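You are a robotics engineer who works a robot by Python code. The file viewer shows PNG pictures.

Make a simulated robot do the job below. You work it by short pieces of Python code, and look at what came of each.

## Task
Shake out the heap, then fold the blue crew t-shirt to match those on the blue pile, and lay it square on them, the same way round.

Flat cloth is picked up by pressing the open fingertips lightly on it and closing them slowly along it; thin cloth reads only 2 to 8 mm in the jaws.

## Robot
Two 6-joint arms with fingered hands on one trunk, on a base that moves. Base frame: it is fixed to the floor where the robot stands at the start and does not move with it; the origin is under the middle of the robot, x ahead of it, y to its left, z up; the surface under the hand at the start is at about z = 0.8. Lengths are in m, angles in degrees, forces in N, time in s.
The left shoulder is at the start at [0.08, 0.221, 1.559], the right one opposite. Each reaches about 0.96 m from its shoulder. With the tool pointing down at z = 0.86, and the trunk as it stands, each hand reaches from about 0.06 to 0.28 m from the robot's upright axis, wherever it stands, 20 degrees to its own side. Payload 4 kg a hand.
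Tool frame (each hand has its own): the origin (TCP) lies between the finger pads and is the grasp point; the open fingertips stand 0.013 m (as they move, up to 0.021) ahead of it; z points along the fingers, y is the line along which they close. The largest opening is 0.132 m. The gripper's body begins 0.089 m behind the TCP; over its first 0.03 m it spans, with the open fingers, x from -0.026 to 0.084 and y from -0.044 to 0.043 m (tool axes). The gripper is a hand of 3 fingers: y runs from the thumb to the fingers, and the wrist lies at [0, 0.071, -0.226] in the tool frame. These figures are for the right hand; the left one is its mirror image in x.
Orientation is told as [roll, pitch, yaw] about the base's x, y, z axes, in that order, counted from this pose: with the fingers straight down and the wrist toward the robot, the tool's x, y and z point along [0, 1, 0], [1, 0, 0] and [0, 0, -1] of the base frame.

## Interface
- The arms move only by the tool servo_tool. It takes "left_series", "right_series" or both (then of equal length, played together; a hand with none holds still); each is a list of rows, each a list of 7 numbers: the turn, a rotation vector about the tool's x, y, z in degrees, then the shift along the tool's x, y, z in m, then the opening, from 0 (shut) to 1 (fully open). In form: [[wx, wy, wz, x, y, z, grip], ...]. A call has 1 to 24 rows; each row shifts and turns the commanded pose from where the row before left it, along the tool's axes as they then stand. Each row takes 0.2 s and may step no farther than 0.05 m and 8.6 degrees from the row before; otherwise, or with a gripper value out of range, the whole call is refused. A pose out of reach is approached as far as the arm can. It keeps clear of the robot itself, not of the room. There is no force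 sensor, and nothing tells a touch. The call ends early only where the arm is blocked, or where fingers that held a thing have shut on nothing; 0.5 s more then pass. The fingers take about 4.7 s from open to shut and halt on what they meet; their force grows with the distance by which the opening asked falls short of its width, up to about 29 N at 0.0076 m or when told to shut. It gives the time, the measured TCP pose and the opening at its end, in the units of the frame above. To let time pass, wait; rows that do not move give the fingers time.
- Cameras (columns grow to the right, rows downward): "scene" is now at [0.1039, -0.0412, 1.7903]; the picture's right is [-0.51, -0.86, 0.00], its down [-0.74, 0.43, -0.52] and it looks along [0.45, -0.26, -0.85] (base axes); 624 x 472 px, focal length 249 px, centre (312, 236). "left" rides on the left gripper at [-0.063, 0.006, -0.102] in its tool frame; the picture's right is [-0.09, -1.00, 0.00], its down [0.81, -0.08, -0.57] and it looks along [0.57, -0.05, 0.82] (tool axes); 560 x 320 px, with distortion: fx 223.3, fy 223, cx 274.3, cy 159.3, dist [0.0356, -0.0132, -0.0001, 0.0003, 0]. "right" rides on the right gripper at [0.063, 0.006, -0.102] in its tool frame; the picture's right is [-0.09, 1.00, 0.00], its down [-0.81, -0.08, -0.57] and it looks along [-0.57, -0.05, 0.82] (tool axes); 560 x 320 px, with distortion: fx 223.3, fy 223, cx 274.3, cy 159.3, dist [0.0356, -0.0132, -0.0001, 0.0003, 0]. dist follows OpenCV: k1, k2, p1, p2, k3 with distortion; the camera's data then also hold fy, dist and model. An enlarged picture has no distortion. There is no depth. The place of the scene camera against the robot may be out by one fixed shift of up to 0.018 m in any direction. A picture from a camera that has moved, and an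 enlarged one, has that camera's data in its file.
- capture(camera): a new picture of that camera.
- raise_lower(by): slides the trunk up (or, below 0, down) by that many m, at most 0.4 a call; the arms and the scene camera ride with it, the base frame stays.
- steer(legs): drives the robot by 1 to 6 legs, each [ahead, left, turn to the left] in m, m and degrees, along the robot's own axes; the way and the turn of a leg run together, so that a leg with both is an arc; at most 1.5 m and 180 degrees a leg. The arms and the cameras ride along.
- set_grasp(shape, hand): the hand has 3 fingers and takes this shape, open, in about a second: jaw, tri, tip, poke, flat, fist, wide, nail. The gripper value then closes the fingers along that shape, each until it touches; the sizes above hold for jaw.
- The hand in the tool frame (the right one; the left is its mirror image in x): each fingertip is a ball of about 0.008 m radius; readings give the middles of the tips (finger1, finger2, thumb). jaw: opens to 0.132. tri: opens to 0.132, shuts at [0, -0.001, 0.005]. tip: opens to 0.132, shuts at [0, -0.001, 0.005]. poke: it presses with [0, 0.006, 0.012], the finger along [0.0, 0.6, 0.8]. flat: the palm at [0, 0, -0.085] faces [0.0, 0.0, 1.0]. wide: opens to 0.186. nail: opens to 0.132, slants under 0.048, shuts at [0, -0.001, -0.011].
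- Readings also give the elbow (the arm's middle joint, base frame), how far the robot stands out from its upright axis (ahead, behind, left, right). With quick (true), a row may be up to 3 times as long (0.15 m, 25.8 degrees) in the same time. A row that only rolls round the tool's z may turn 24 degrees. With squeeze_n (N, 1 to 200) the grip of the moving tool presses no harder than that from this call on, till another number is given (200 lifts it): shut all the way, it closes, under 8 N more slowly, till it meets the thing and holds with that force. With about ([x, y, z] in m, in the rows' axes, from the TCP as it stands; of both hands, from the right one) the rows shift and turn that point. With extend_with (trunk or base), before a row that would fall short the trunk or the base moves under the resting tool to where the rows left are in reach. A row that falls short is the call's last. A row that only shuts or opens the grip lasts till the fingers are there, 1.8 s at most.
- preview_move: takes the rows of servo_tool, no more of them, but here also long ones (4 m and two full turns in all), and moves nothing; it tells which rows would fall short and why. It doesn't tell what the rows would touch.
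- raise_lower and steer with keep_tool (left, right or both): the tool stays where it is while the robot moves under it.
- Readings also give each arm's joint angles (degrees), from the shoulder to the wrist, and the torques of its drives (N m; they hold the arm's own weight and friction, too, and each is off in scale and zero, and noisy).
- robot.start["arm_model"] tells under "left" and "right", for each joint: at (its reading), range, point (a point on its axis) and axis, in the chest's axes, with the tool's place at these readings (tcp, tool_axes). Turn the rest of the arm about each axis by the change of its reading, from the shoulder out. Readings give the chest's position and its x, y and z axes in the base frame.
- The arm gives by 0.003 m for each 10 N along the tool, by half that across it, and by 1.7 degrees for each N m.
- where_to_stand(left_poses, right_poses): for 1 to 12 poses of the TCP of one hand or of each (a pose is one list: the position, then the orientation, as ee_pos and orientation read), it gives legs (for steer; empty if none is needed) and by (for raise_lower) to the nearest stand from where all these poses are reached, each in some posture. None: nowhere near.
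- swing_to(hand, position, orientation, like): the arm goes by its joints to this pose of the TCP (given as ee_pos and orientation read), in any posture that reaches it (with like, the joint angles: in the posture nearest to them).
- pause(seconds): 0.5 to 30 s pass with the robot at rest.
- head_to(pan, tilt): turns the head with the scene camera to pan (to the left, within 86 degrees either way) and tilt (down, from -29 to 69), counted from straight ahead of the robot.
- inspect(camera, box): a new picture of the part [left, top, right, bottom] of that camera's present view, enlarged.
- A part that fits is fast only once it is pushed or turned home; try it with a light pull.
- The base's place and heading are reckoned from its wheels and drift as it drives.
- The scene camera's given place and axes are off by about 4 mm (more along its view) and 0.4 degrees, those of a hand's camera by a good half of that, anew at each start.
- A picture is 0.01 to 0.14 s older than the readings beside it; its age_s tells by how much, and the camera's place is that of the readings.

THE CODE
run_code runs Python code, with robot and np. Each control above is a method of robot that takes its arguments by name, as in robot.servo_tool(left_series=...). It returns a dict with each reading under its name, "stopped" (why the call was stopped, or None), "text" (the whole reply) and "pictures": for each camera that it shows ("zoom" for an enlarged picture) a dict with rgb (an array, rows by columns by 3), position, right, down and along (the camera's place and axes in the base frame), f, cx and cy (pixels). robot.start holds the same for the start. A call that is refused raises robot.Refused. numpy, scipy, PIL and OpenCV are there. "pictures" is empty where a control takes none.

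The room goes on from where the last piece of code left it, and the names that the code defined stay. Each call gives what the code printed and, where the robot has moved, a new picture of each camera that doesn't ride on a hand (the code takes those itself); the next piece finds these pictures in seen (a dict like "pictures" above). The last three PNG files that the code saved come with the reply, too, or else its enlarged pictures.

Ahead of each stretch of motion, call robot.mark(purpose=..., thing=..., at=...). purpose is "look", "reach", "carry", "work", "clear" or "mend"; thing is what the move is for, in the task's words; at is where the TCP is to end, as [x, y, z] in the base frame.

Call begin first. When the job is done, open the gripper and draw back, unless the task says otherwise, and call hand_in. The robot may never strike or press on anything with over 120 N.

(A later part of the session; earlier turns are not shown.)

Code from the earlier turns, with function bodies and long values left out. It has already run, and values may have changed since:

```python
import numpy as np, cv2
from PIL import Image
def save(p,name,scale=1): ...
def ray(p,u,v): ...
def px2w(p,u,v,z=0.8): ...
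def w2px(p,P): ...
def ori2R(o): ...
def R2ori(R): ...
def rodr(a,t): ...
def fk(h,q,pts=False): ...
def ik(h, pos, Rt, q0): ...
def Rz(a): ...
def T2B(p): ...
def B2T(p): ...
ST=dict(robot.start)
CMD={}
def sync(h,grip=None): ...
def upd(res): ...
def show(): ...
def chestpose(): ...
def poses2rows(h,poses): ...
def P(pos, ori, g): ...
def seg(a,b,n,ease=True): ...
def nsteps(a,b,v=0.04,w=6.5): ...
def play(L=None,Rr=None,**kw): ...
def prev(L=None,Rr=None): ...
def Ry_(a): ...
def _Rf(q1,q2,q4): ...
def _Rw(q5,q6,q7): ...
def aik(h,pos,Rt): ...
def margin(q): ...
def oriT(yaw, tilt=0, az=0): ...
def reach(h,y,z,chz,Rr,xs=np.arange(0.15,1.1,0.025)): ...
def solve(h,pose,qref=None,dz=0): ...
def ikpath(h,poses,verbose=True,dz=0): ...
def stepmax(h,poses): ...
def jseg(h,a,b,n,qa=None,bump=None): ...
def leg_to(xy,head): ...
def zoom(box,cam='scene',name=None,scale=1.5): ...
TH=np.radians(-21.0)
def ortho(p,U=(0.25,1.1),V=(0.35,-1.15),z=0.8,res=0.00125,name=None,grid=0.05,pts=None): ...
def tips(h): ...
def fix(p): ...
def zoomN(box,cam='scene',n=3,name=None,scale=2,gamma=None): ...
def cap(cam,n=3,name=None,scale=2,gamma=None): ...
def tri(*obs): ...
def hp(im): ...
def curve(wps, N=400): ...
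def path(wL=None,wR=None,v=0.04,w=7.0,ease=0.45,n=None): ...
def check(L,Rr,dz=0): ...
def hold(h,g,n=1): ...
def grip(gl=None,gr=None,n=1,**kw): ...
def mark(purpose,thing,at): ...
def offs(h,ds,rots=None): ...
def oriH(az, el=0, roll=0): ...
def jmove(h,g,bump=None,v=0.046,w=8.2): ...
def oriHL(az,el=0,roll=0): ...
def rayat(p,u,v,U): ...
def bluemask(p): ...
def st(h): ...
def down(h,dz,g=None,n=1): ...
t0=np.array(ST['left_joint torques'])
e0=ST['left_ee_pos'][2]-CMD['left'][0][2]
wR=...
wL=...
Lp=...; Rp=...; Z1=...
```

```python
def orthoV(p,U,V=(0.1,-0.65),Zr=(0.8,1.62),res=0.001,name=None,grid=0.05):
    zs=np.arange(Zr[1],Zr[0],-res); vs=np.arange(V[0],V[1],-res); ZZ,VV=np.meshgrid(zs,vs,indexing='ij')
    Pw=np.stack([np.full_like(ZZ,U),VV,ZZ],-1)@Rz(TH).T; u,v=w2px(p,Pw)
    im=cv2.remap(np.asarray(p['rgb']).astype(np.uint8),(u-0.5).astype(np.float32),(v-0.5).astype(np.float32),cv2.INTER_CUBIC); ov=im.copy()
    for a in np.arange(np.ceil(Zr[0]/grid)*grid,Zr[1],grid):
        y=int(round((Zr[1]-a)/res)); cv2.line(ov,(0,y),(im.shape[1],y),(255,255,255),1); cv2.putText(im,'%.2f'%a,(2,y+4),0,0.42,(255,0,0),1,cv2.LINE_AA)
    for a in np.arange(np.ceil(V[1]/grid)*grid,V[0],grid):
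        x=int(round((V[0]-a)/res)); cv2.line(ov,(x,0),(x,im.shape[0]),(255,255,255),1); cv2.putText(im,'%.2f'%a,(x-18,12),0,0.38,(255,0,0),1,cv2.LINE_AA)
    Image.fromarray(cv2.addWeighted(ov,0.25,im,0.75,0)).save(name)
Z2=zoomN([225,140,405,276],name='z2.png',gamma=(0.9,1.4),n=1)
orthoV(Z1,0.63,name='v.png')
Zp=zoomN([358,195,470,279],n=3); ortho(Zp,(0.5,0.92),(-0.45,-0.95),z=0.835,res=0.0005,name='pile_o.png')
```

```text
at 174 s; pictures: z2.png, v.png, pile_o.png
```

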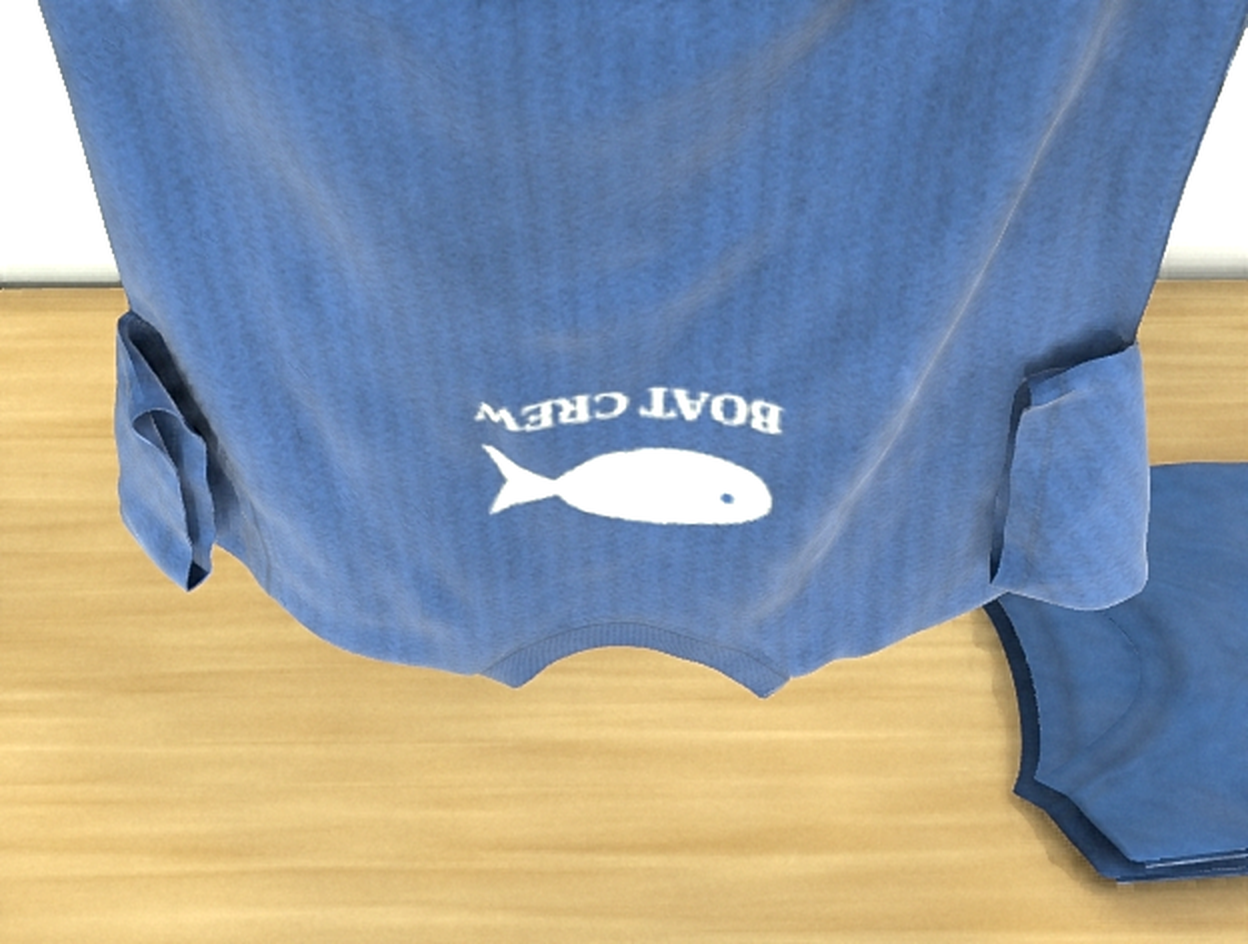

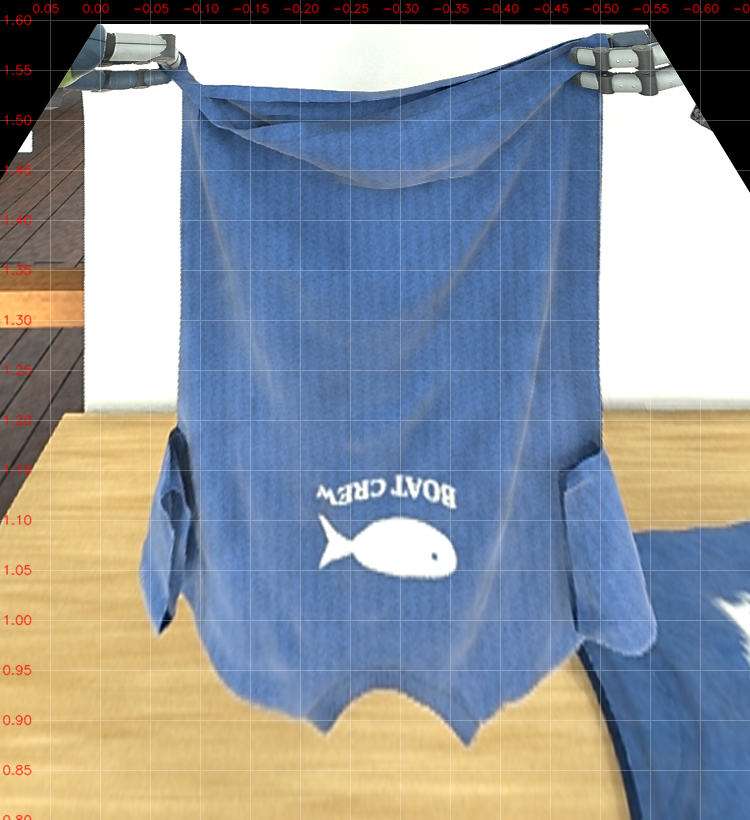

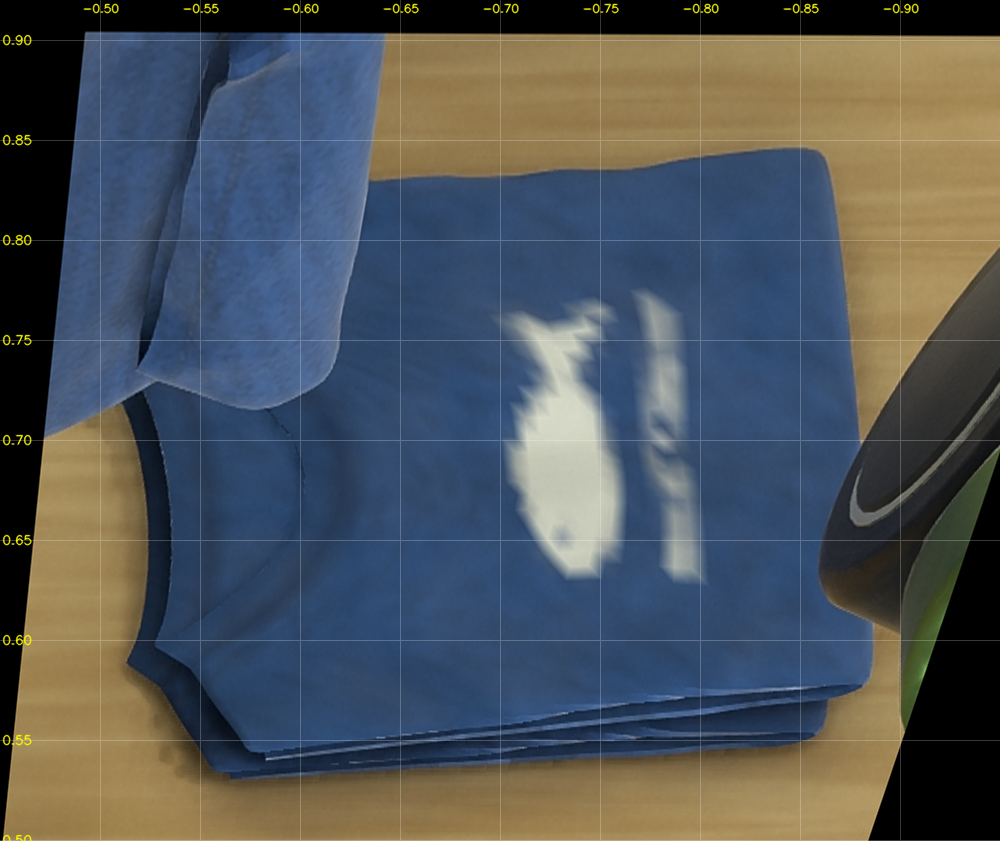

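```python
wR=[P([0.55,-0.44,1.46],oriH(88,-5,-180),0),P([0.50,-0.32,1.335],oriH(80,0,-180),0)]
wL=[P([0.62,-0.14,1.64],oriT(76,76,-32),0),P([0.62,-0.20,1.70],oriT(72,80,-32),0)]
Lp,Rp=path(wL,wR,v=0.03,w=7)
print([round(float(np.linalg.norm(a[0]-b[0])),3) for a,b in zip(Lp,Rp)])
if check(Lp,Rp):
    mark('work','the blue t-shirt (hang it from one hem corner)',[0.50,-0.32,1.335]); play(Lp,Rp)
    mark('clear','the hem of the blue t-shirt',[0.55,-0.47,1.17]); grip(gr=0.25)
    _,Rp=path(None,[P([0.50,-0.42,1.29],oriH(80,0,-180),0.4),P([0.56,-0.47,1.15],oriH(80,0,-180),0.45)],v=0.035)
    if check(None,Rp): play(None,Rp)
    upd(robot.pause(seconds=2)); show()
    Z1=zoomN([200,70,440,260],name='z1.png',gamma=(0.9,1.4),n=1)
    Rc=cap('right',n=1,gamma=(0.9,1.4)); Image.fromarray(Rc['rgb'][::-1,::-1]).resize((1120,640),Image.LANCZOS).save('r_flipped.png')
```

```text
[0.396, 0.383, 0.37, 0.362, 0.357, 0.355, 0.357, 0.364, 0.374, 0.385, 0.396, 0.403]
left margins [23, 24, 24, 24, 24, 25, 25, 25, 25, 25, 25, 25] maxjump 2.2 end q [  6.  66.   0. 120.  77. -90. 112.]
  n 12 step (np.float64(1.8), np.float64(0.025))
right margins [25, 26, 27, 28, 23, 20, 17, 15, 13, 11, 10, 10] maxjump 5.8 end q [   5.   -3.    0.  137.   56.  -60. -126.]
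  n 12 step (np.float64(1.9), np.float64(0.029))
right margins [10, 11, 14, 18, 23, 21, 15, 10, 6, 3] maxjump 6.2 end q [  27.    2.    0.   99.   86.  -67. -169.]
  n 10 step (np.float64(0.0), np.float64(0.032))
left T [ 0.6197 -0.2008  1.6994] [-79.7  13.9  60.4] w 0.0101 err [-0.5 -0.6 -0.6] q [6.3, 65.7, 0.0, 120.5, 76.7, -90.1, 113.1]
right T [ 0.5588 -0.4703  1.1492] [-90.1   0.  169.7] w 0.0585 err [-1.3  0.2 -0.8] q [27.0, 0.8, 0.0, 99.9, 85.7, -67.4, -168.5]
t 183.0 stopped None base [-0.08, -0.2732, -21.3] chest [-0.0749, -0.2722, 1.4984]
at 183 s; pictures: scene, z1.png, r_flipped.png
```

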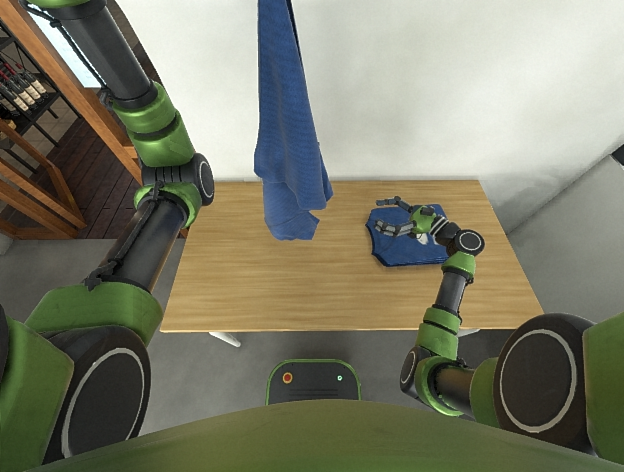

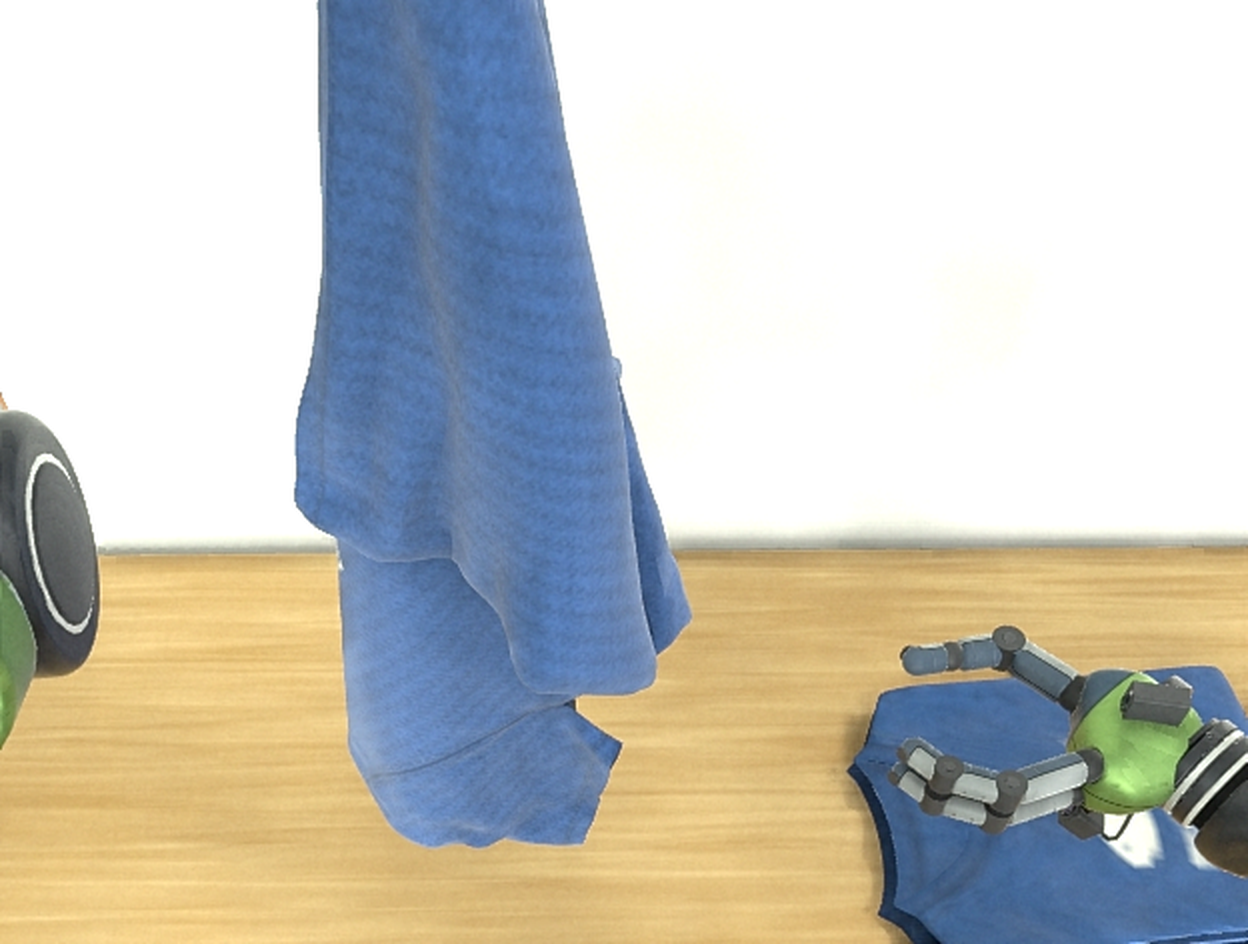

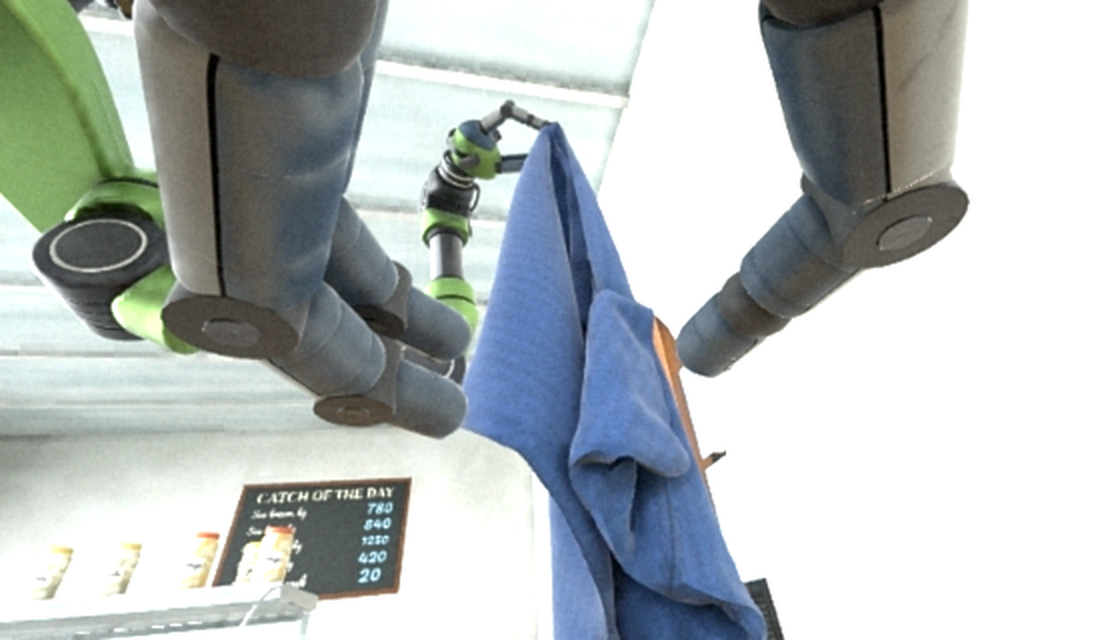

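```python
def zoomF(box,name,n=2,gamma=(0.9,1.4)):
    # right/left camera zoom shown upside-down; returns camera data matching the shown picture
    Z=zoomN(box,'right',n=n,gamma=gamma); Z=dict(Z); H,W=Z['rgb'].shape[:2]
    Z['rgb']=Z['rgb'][::-1,::-1].copy(); Z['right']=-np.array(Z['right']); Z['down']=-np.array(Z['down']); Z['cx']=W-Z['cx']; Z['cy']=H-Z['cy']
    save(Z,name,2); return Z
ZR=zoomF([90,0,410,190],'r.png')
Z1=zoomN([270,125,390,215],name='z1.png',gamma=(0.9,1.6),n=2)
```

```text
at 183 s; pictures: r.png, z1.png
```

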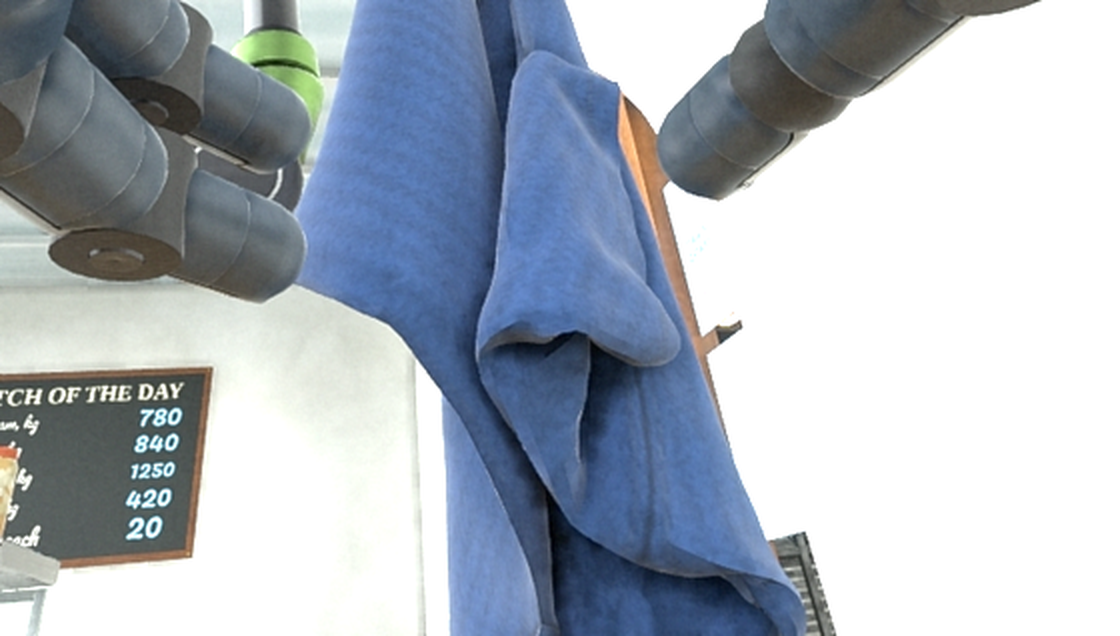

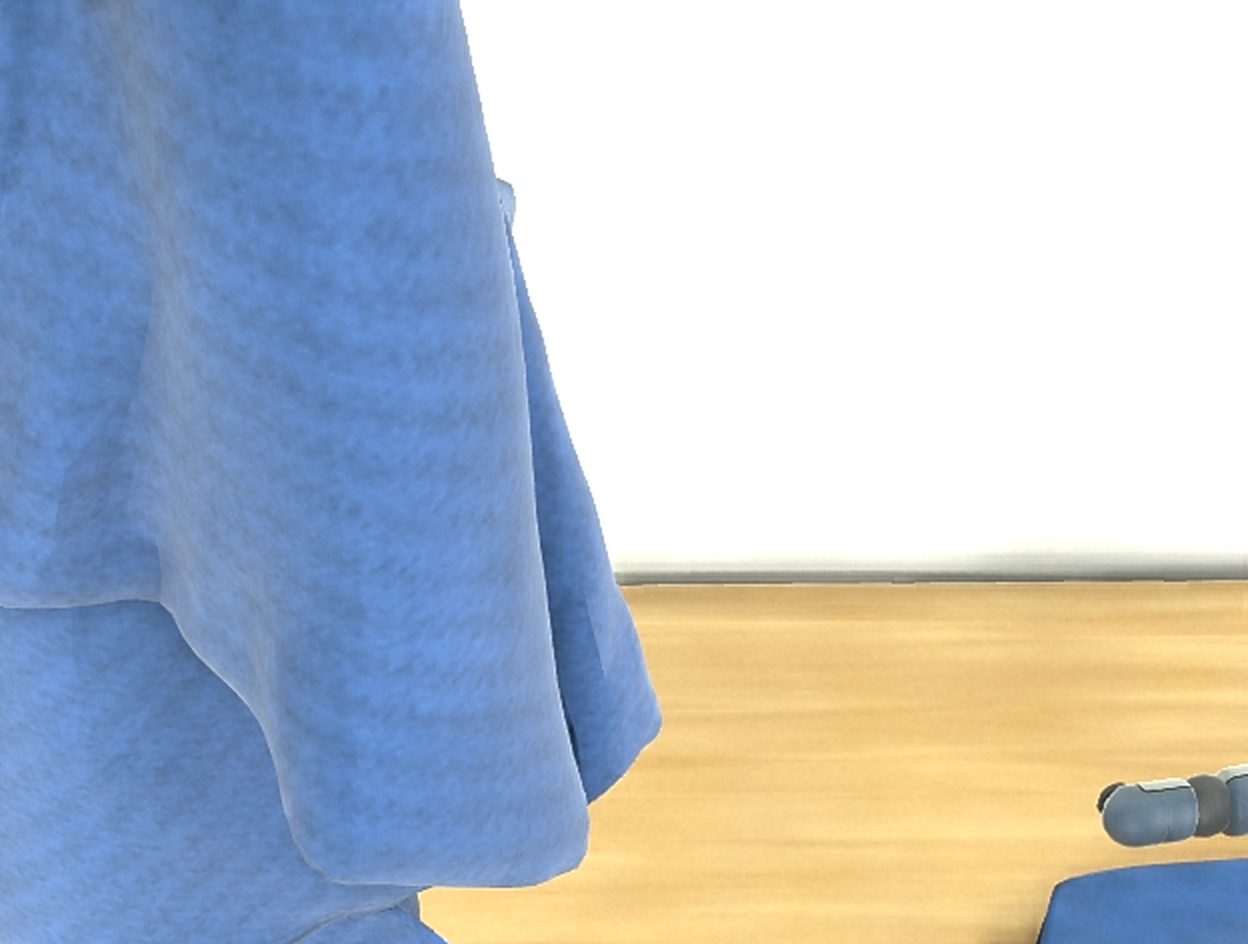

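```python
for b in ((480,352),(570,333),(675,358),(520,325)):
    print(b,tri((Z1,661/2,727/2),(ZR,b[0]/2,b[1]/2)))
print('top',tri((Z1,508/2,182/2),(ZR,540/2,53/2)),tri((Z1,508/2,182/2),(ZR,618/2,84/2)))
for pos in ([0.62,-0.2,1.70],[0.55,-0.2,1.72]):
  for az,tilt,dy in ((-32,80,0),(-60,85,0),(-80,90,0),(-100,95,0),(-120,100,0),(-100,90,30),(-120,90,45)):
    Rr=oriHL(az,tilt-90,14+dy); q=solve('left',P(pos,Rr,0)); print(pos,az,tilt,dy,None if q is None else (q.round(0),round(margin(q))))
print(R2ori(oriHL(-32,-10,14)),R2ori(oriT(72,80,-32)))
```

```text
(480, 352) (array([ 0.5965, -0.3325,  1.1692]), [0.0132, 0.0132])
(570, 333) (array([ 0.6165, -0.3381,  1.1635]), [0.0012, 0.0012])
(675, 358) (array([ 0.6407, -0.3445,  1.1464]), [0.0067, 0.0067])
(520, 325) (array([ 0.6044, -0.3352,  1.1711]), [0.0057, 0.0057])
top (array([ 0.6432, -0.2889,  1.3254]), [0.0038, 0.0038]) (array([ 0.6775, -0.2921,  1.3017]), [0.0009, 0.0009])
[0.62, -0.2, 1.7] -32 80 0 (array([  6.,  66.,   0., 120.,  77., -90., 112.]), 25)
[0.62, -0.2, 1.7] -60 85 0 (array([ 11.,  65.,   0., 101., 111., -89.,  91.]), 26)
[0.62, -0.2, 1.7] -80 90 0 (array([ 10.,  68.,   0.,  84., 129., -98.,  80.]), 17)
[0.62, -0.2, 1.7] -100 95 0 (array([   6.,   74.,    0.,   64.,  144., -112.,   74.]), 3)
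[0.62, -0.2, 1.7] -120 100 0 (array([   2.,   83.,    0.,   39.,  158., -128.,   75.]), -13)
[0.62, -0.2, 1.7] -100 90 30 (array([  7.,  70.,   0.,  71., 143., -94., 101.]), 21)
[0.62, -0.2, 1.7] -120 90 45 (array([   3.,   77.,    0.,   52.,  152., -101.,  116.]), 12)
[0.55, -0.2, 1.72] -32 80 0 (array([  8.,  70.,   0., 128.,  78., -92., 125.]), 19)
[0.55, -0.2, 1.72] -60 85 0 (array([ 13.,  66.,   0., 113., 112., -85., 103.]), 30)
[0.55, -0.2, 1.72] -80 90 0 (array([ 11.,  66.,   0.,  99., 131., -91.,  89.]), 24)
[0.55, -0.2, 1.72] -100 95 0 (array([   7.,   69.,    0.,   83.,  147., -101.,   82.]), 14)
[0.55, -0.2, 1.72] -120 100 0 (array([   2.,   73.,    0.,   68.,  162., -111.,   82.]), 2)
[0.55, -0.2, 1.72] -100 90 30 (array([  8.,  66.,   0.,  88., 144., -84., 110.]), 20)
[0.55, -0.2, 1.72] -120 90 45 (array([  4.,  69.,   0.,  76., 153., -87., 123.]), 11)
[-79.70032228  13.7830739   60.47909278] [-79.70032228  13.7830739   60.47909278]
at 183 s; pictures: none, as the robot has not moved
```

```python
wL=[P([0.60,-0.20,1.70],oriHL(-75,-5,22),0),P([0.58,-0.20,1.70],oriHL(-118,3,40),0)]
Lp,_=path(wL,None,w=7)
if check(Lp,None):
    mark('work','the blue t-shirt (turn its sleeve to the right hand)',[0.58,-0.20,1.70]); play(Lp); upd(robot.pause(seconds=2.5)); show()
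    Z1=zoomN([240,120,400,250],name='z1.png',gamma=(0.9,1.6),n=1)
    ZR=zoomF([110,0,430,190],'r.png',n=1)
```

```text
left margins [26, 28, 29, 29, 28, 27, 24, 23, 21, 19, 17, 15, 13, 9, 7] maxjump 8.1 end q [   3.   72.    0.   65.  157. -103.  103.]
  n 15 step (np.float64(6.6), np.float64(0.003))
left T [ 0.5801 -0.2012  1.6999] [-93.7  39.9 -30.5] w 0.0099 err [-0.3 -1.1 -0.1] q [3.1, 71.5, 0.0, 66.7, 156.8, -101.7, 103.8]
right T [ 0.5588 -0.4703  1.1492] [-90.1   0.  169.7] w 0.0585 err [-1.3  0.2 -0.8] q [27.0, 0.8, 0.0, 100.0, 85.7, -67.4, -168.5]
t 189.1 stopped None base [-0.08, -0.2732, -21.3] chest [-0.0744, -0.2725, 1.4984]
at 190 s; pictures: scene, z1.png, r.png
```

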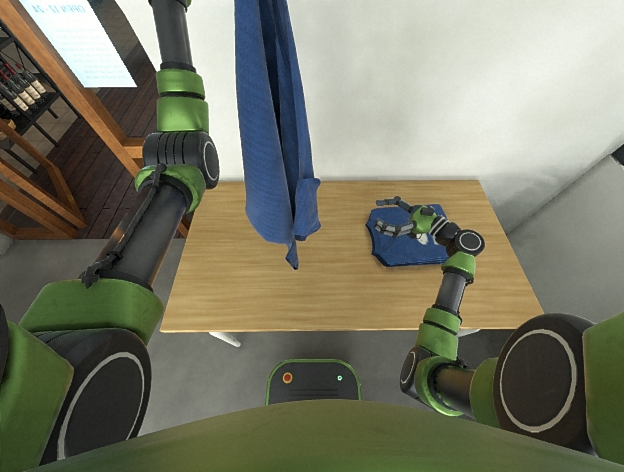

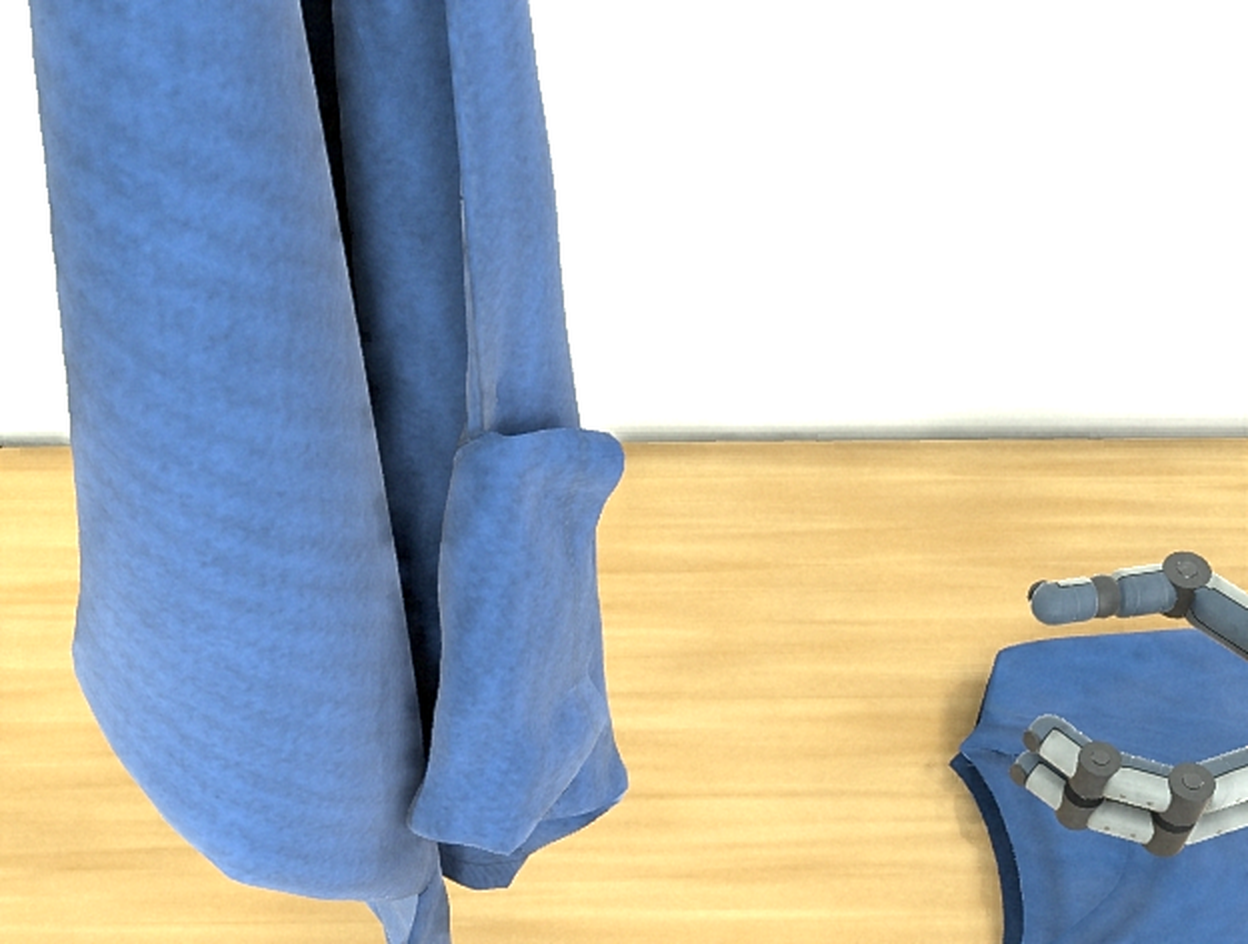

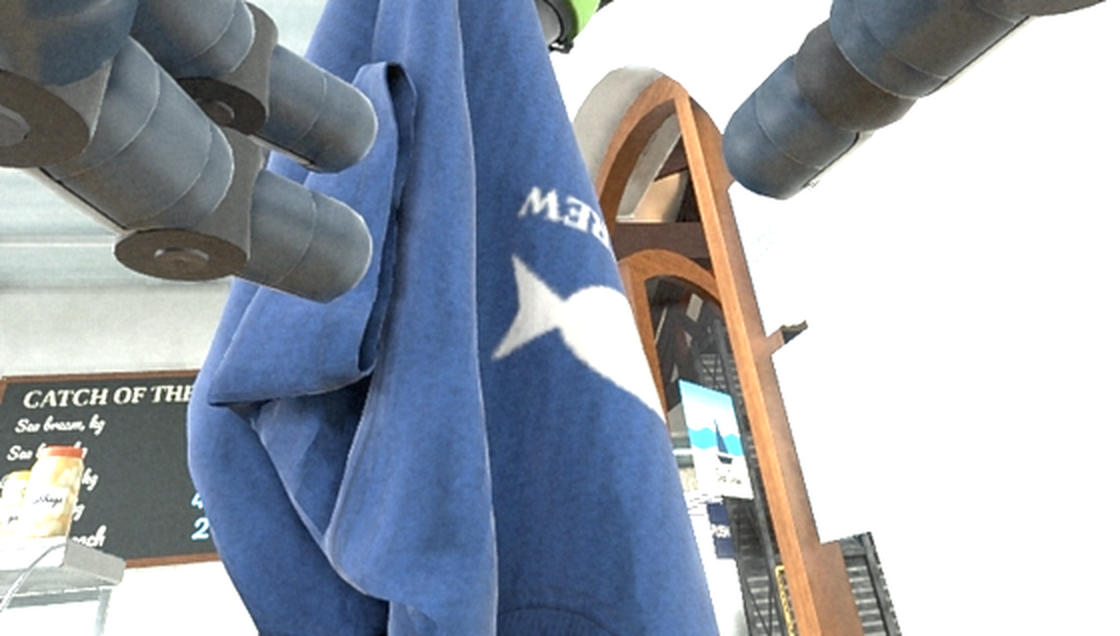

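```python
Z2=zoomN([265,170,355,250],name='z1.png',gamma=(0.9,1.7),n=2)
ZR=zoomF([270,20,420,170],'r.png',n=2)
```

```text
at 191 s; pictures: z1.png, r.png
```

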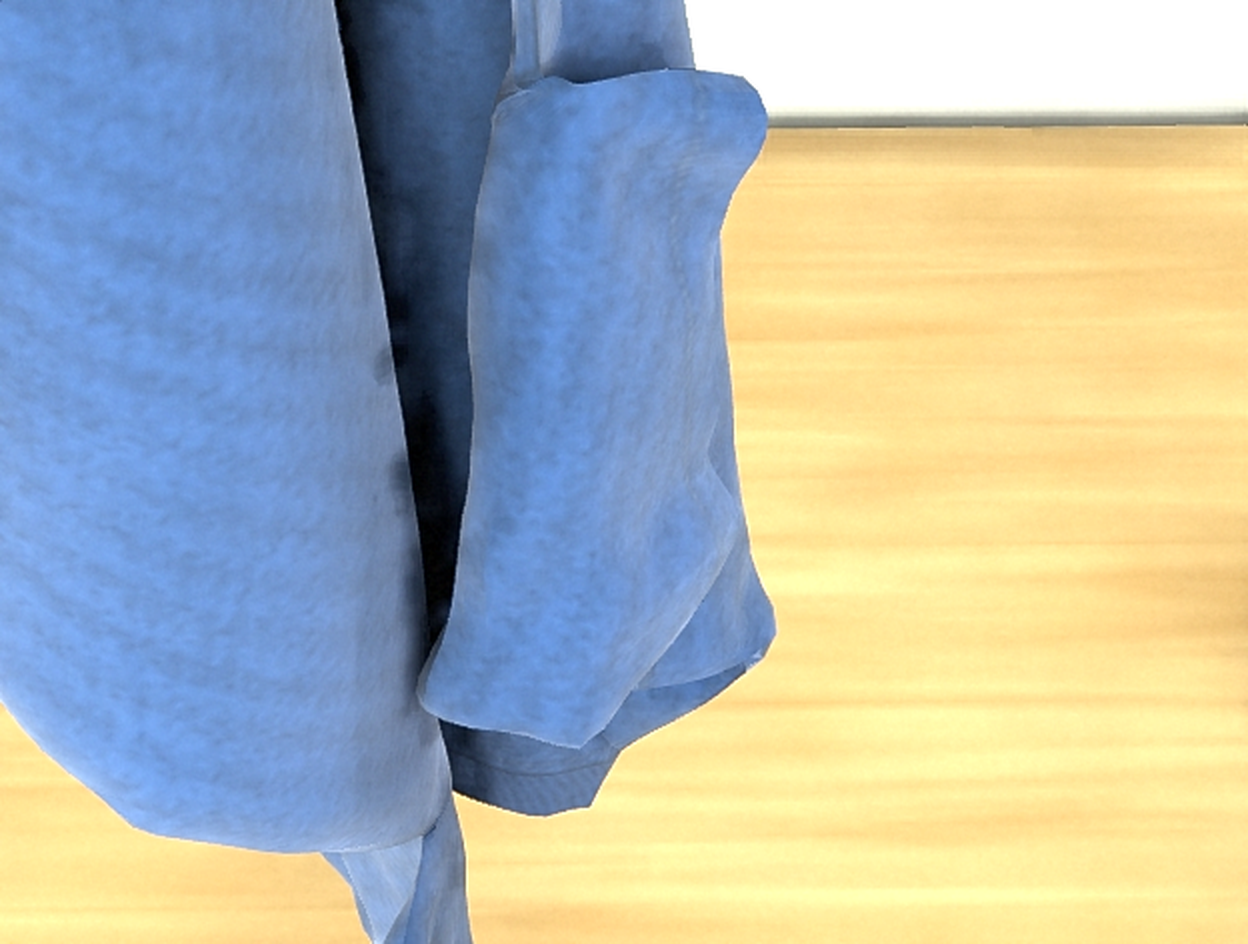

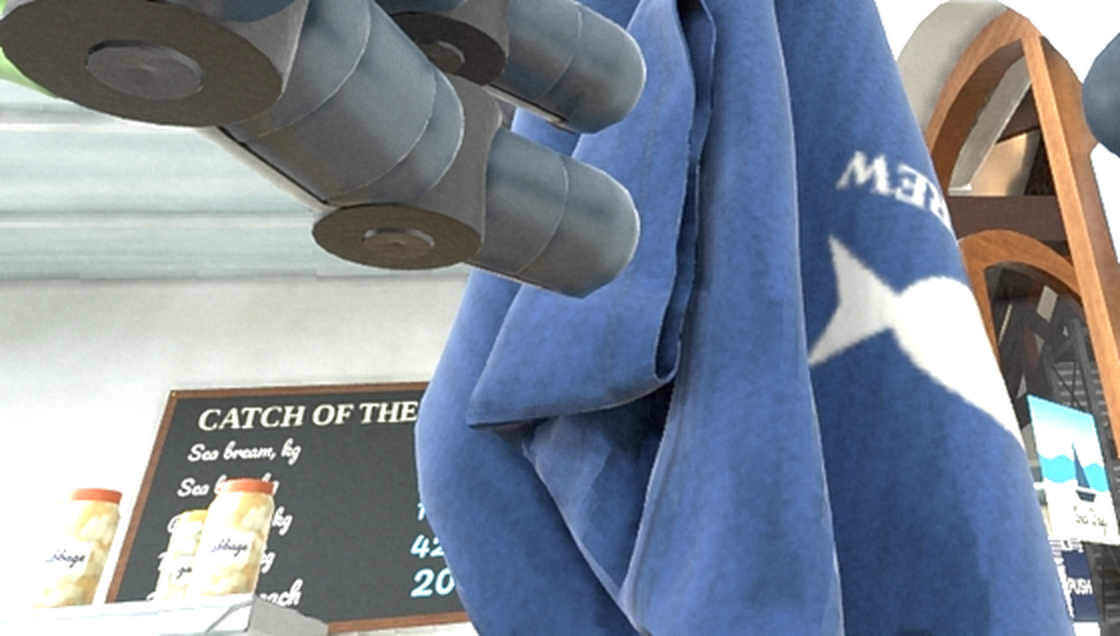

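```python
print('bend',tri((Z2,580/2,746/2),(ZR,468/2,425/2)))
print('T',tri((Z2,733/2,520/2),(ZR,668/2,380/2)))
print('under corner',tri((Z2,762/2,105/2),(ZR,690/2,-5/2)))
print('left bend',tri((Z2,422/2,700/2),(ZR,525/2,445/2)))
print('shoulder fold',tri((Z2,772/2,635/2),(ZR,635/2,620/2)))
```

```text
bend (array([ 0.4814, -0.2584,  1.1668]), [0.0014, 0.0014])
T (array([ 0.5409, -0.2941,  1.1684]), [0.0011, 0.0011])
under corner (array([ 0.5449, -0.297 ,  1.3028]), [0.0001, 0.0001])
left bend (array([ 0.4935, -0.2222,  1.1688]), [0.0019, 0.0019])
shoulder fold (array([ 0.539 , -0.3053,  1.1132]), [0.0067, 0.0067])
at 191 s; pictures: none, as the robot has not moved
```

```python
Rg=oriH(35,55,-90); thumb=np.array([0.495,-0.251,1.183]); tgt=thumb+0.026*Rg[:,1]-0.004*Rg[:,2]; print(tgt, Rg.round(2))
pre=tgt+np.array([-0.012,-0.012,-0.055])
for p_ in (pre,tgt): q=solve('right',P(p_,Rg,0.27)); print(q.round(0),margin(q))
_,Rp=path(None,[P([0.47,-0.39,1.12],oriH(62,28,-140),0.35),P(pre,Rg,0.27)],v=0.03,w=7.5)
o=ikpath('right',Rp); print(np.array(o).round(0))
```

```text
[ 0.47567435 -0.26453196  1.19463638] [[-0.57 -0.67  0.47]
 [ 0.82 -0.47  0.33]
 [ 0.    0.57  0.82]]
[ -29.  -18.    0.   91.  169.  -32. -169.] -5.11353226998159
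[ -30.  -18.    0.  101.  168.  -23. -167.] -3.5470448371218026
right margins [5, 8, 12, 16, 20, 24, 28, 29, 28, 25, 20, 12, 2, -5] maxjump 15.0 end q [ -29.  -18.    0.   91.  169.  -32. -169.]
[[  27.   -0.    0.   99.   86.  -67. -167.]
 [  27.   -4.    0.  100.   88.  -65. -164.]
 [  26.   -8.    0.  101.   89.  -64. -160.]
 [  25.  -12.    0.  102.   91.  -61. -156.]
 [  23.  -16.    0.  103.   92.  -58. -152.]
 [  20.  -19.    0.  104.   94.  -54. -148.]
 [  16.  -22.    0.  105.   96.  -49. -144.]
 [  10.  -23.    0.  103.  103.  -45. -143.]
 [   4.  -23.    0.  101.  111.  -42. -144.]
 [  -3.  -23.    0.   99.  122.  -38. -147.]
 [ -11.  -22.    0.   96.  135.  -35. -152.]
 [ -20.  -21.    0.   94.  150.  -33. -160.]
 [ -26.  -19.    0.   92.  162.  -32. -166.]
 [ -29.  -18.    0.   91.  169.  -32. -169.]]
at 191 s; pictures: none, as the robot has not moved
```

```python
Rg=oriH(50,55,-102); tgt=thumb+0.026*Rg[:,1]-0.004*Rg[:,2]; print(tgt, Rg.round(2))
pre=tgt+np.array([-0.012,-0.012,-0.055])
q=solve('right',P(tgt,Rg,0.27)); print(q.round(0),margin(q))
_,Rp=path(None,[P([0.47,-0.39,1.12],oriH(66,28,-142),0.35),P(pre,Rg,0.27)],v=0.03,w=7.5)
if check(None,Rp):
    mark('reach','the sleeve of the blue t-shirt',tgt); play(None,Rp); show()
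    Z2=zoomN([255,165,385,263],name='z1.png',gamma=(0.9,1.6),n=1)
    Rc=cap('right',name='r.png',n=2,gamma=(0.9,1.5))
    print(B2T(tips('right')).round(3))
```

```text
[ 0.47599334 -0.26524147  1.19431049] [[-0.64 -0.67  0.37]
 [ 0.76 -0.48  0.44]
 [-0.12  0.56  0.82]]
[ -23.  -17.    0.  100.  140.  -30. -145.] 24.427681914108803
right margins [5, 8, 11, 15, 19, 23, 26, 28, 29, 28, 26, 23, 20, 18] maxjump 10.0 end q [ -22.  -16.    0.   90.  146.  -38. -154.]
  n 14 step (np.float64(6.9), np.float64(0.021))
left T [ 0.5797 -0.2005  1.7   ] [-93.8  39.9 -30.5] w 0.0099 err [-0.4 -0.3  0. ] q [3.1, 71.6, 0.0, 66.5, 156.8, -101.8, 103.8]
right T [ 0.463  -0.2773  1.1386] [-171.8  -34.  -144.8] w 0.0356 err [-0.9  0.3 -0.7] q [-22.4, -16.8, 0.0, 90.1, 148.1, -37.7, -155.4]
t 194.4 stopped None base [-0.08, -0.2732, -21.3] chest [-0.075, -0.2716, 1.4984]
[[ 0.44  -0.278  1.156]
 [ 0.455 -0.297  1.158]
 [ 0.483 -0.263  1.128]]
at 195 s; pictures: scene, z1.png, r.png
```

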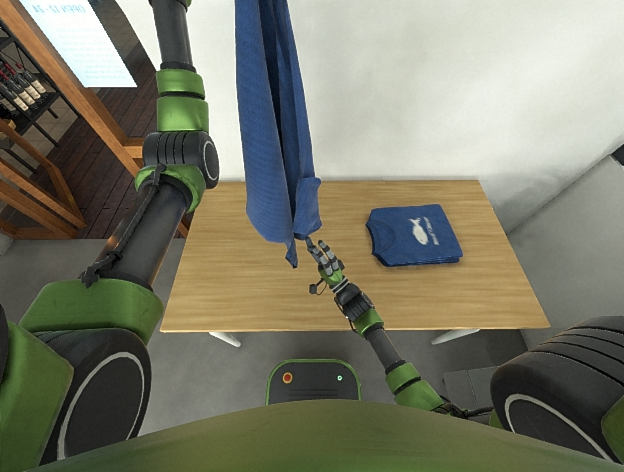

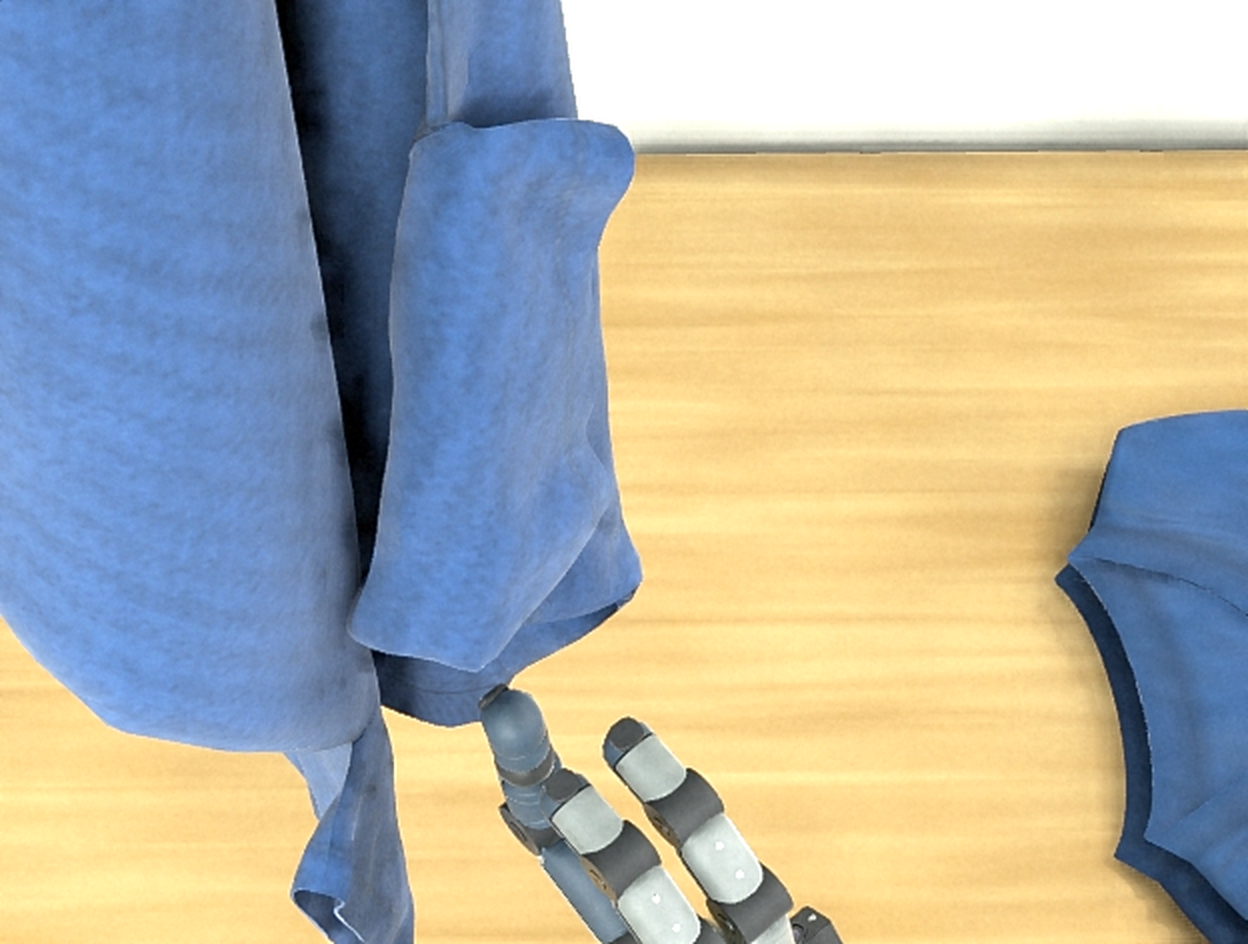

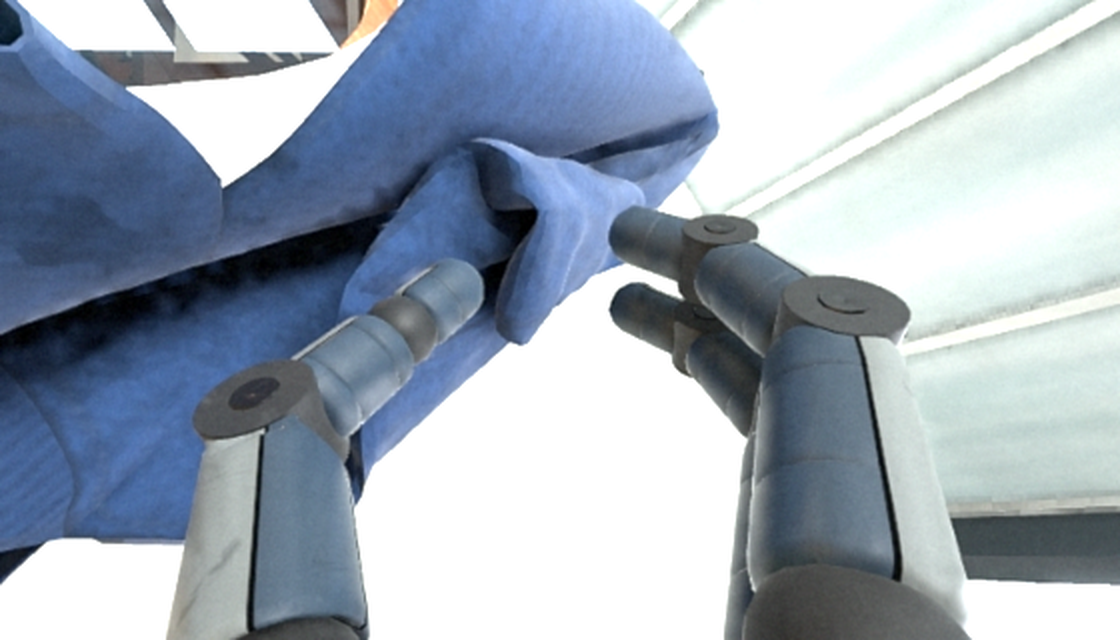

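```python
ZR=zoomN([170,50,380,190],'right',n=2,gamma=(0.8,1.7))
Z2=zoomN([255,165,385,263],n=1)
print('bend',tri((Z2,480/2,670/2),(Rc,545/2,205/2)))
print('T',tri((Z2,610/2,490/2),(Rc,518/2,342/2)))
print('left bend',tri((Z2,352/2,630/2),(Rc,478/2,142/2)))
im=cv2.resize(ZR['rgb'],None,fx=2,fy=2,interpolation=cv2.INTER_CUBIC)
for X,c in (([0.495,-0.251,1.168],(255,0,0)),([0.495,-0.251,1.19],(255,255,0)),([0.505,-0.26,1.168],(0,255,0)),([0.505,-0.26,1.19],(0,255,255))):
    u,v=w2px(ZR,T2B(X)); dd=(T2B(X)-ZR['position'])@ZR['along']; cv2.circle(im,(int(u*2),int(v*2)),int(2*0.008*ZR['f']/dd),c,1)
Image.fromarray(im).save('r.png')
```

```text
bend (array([ 0.4738, -0.2534,  1.1684]), [0.0011, 0.0011])
T (array([ 0.5309, -0.2898,  1.175 ]), [0.0017, 0.0017])
left bend (array([ 0.4856, -0.2194,  1.1716]), [0.0007, 0.0007])
at 195 s; pictures: r.png
```

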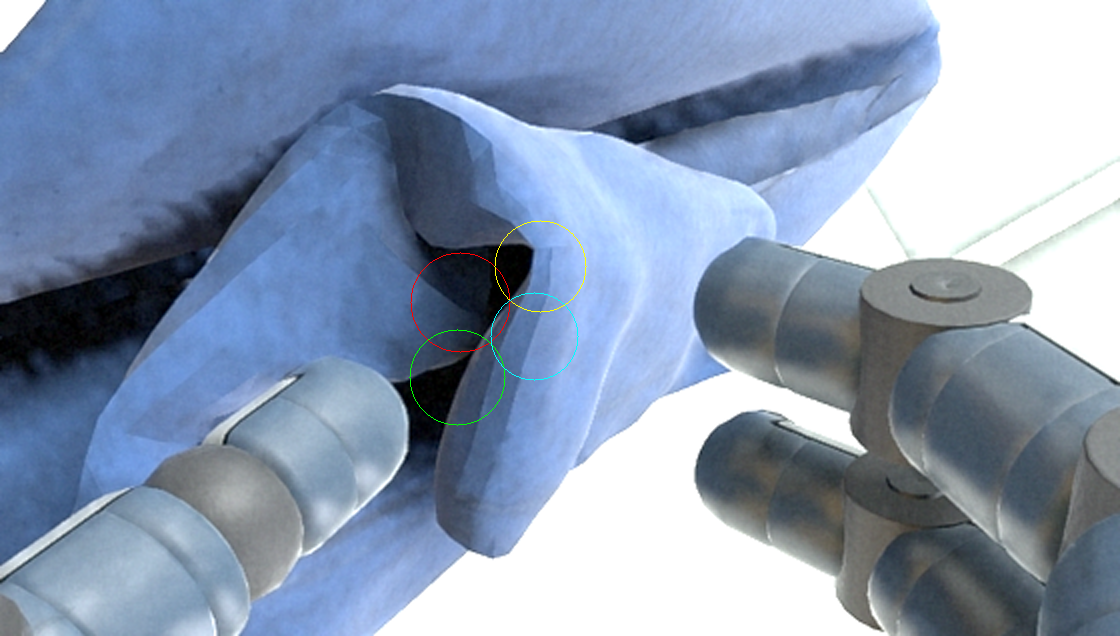

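```python
thumb=np.array([0.497,-0.250,1.184]); tgt=thumb+0.026*Rg[:,1]-0.004*Rg[:,2]
_,Rp=path(None,[P(tgt+np.array([0,0,-0.032]),Rg,0.27),P(tgt,Rg,0.27)],v=0.016)
if check(None,Rp):
    play(None,Rp); show()
    Z2=zoomN([255,165,385,263],name='z1.png',gamma=(0.9,1.6),n=1)
    ZR=zoomN([170,70,380,210],'right',n=1,gamma=(0.8,1.7),name='r.png')
```

```text
right margins [18, 18, 20, 22, 24, 25] maxjump 3.0 end q [ -23.  -16.    0.   99.  139.  -29. -145.]
  n 6 step (np.float64(0.0), np.float64(0.014))
left T [ 0.5803 -0.2001  1.6998] [-93.8  39.9 -30.5] w 0.0099 err [ 0.2 -0.2 -0.2] q [3.2, 71.6, 0.0, 66.4, 156.8, -101.9, 103.7]
right T [ 0.4775 -0.2638  1.1942] [-171.7  -34.1 -144.8] w 0.0358 err [-0.2  0.6 -1.1] q [-24.0, -16.8, 0.0, 99.9, 141.5, -28.8, -147.3]
t 196.7 stopped None base [-0.08, -0.2732, -21.3] chest [-0.0748, -0.2716, 1.4984]
at 197 s; pictures: scene, z1.png, r.png
```

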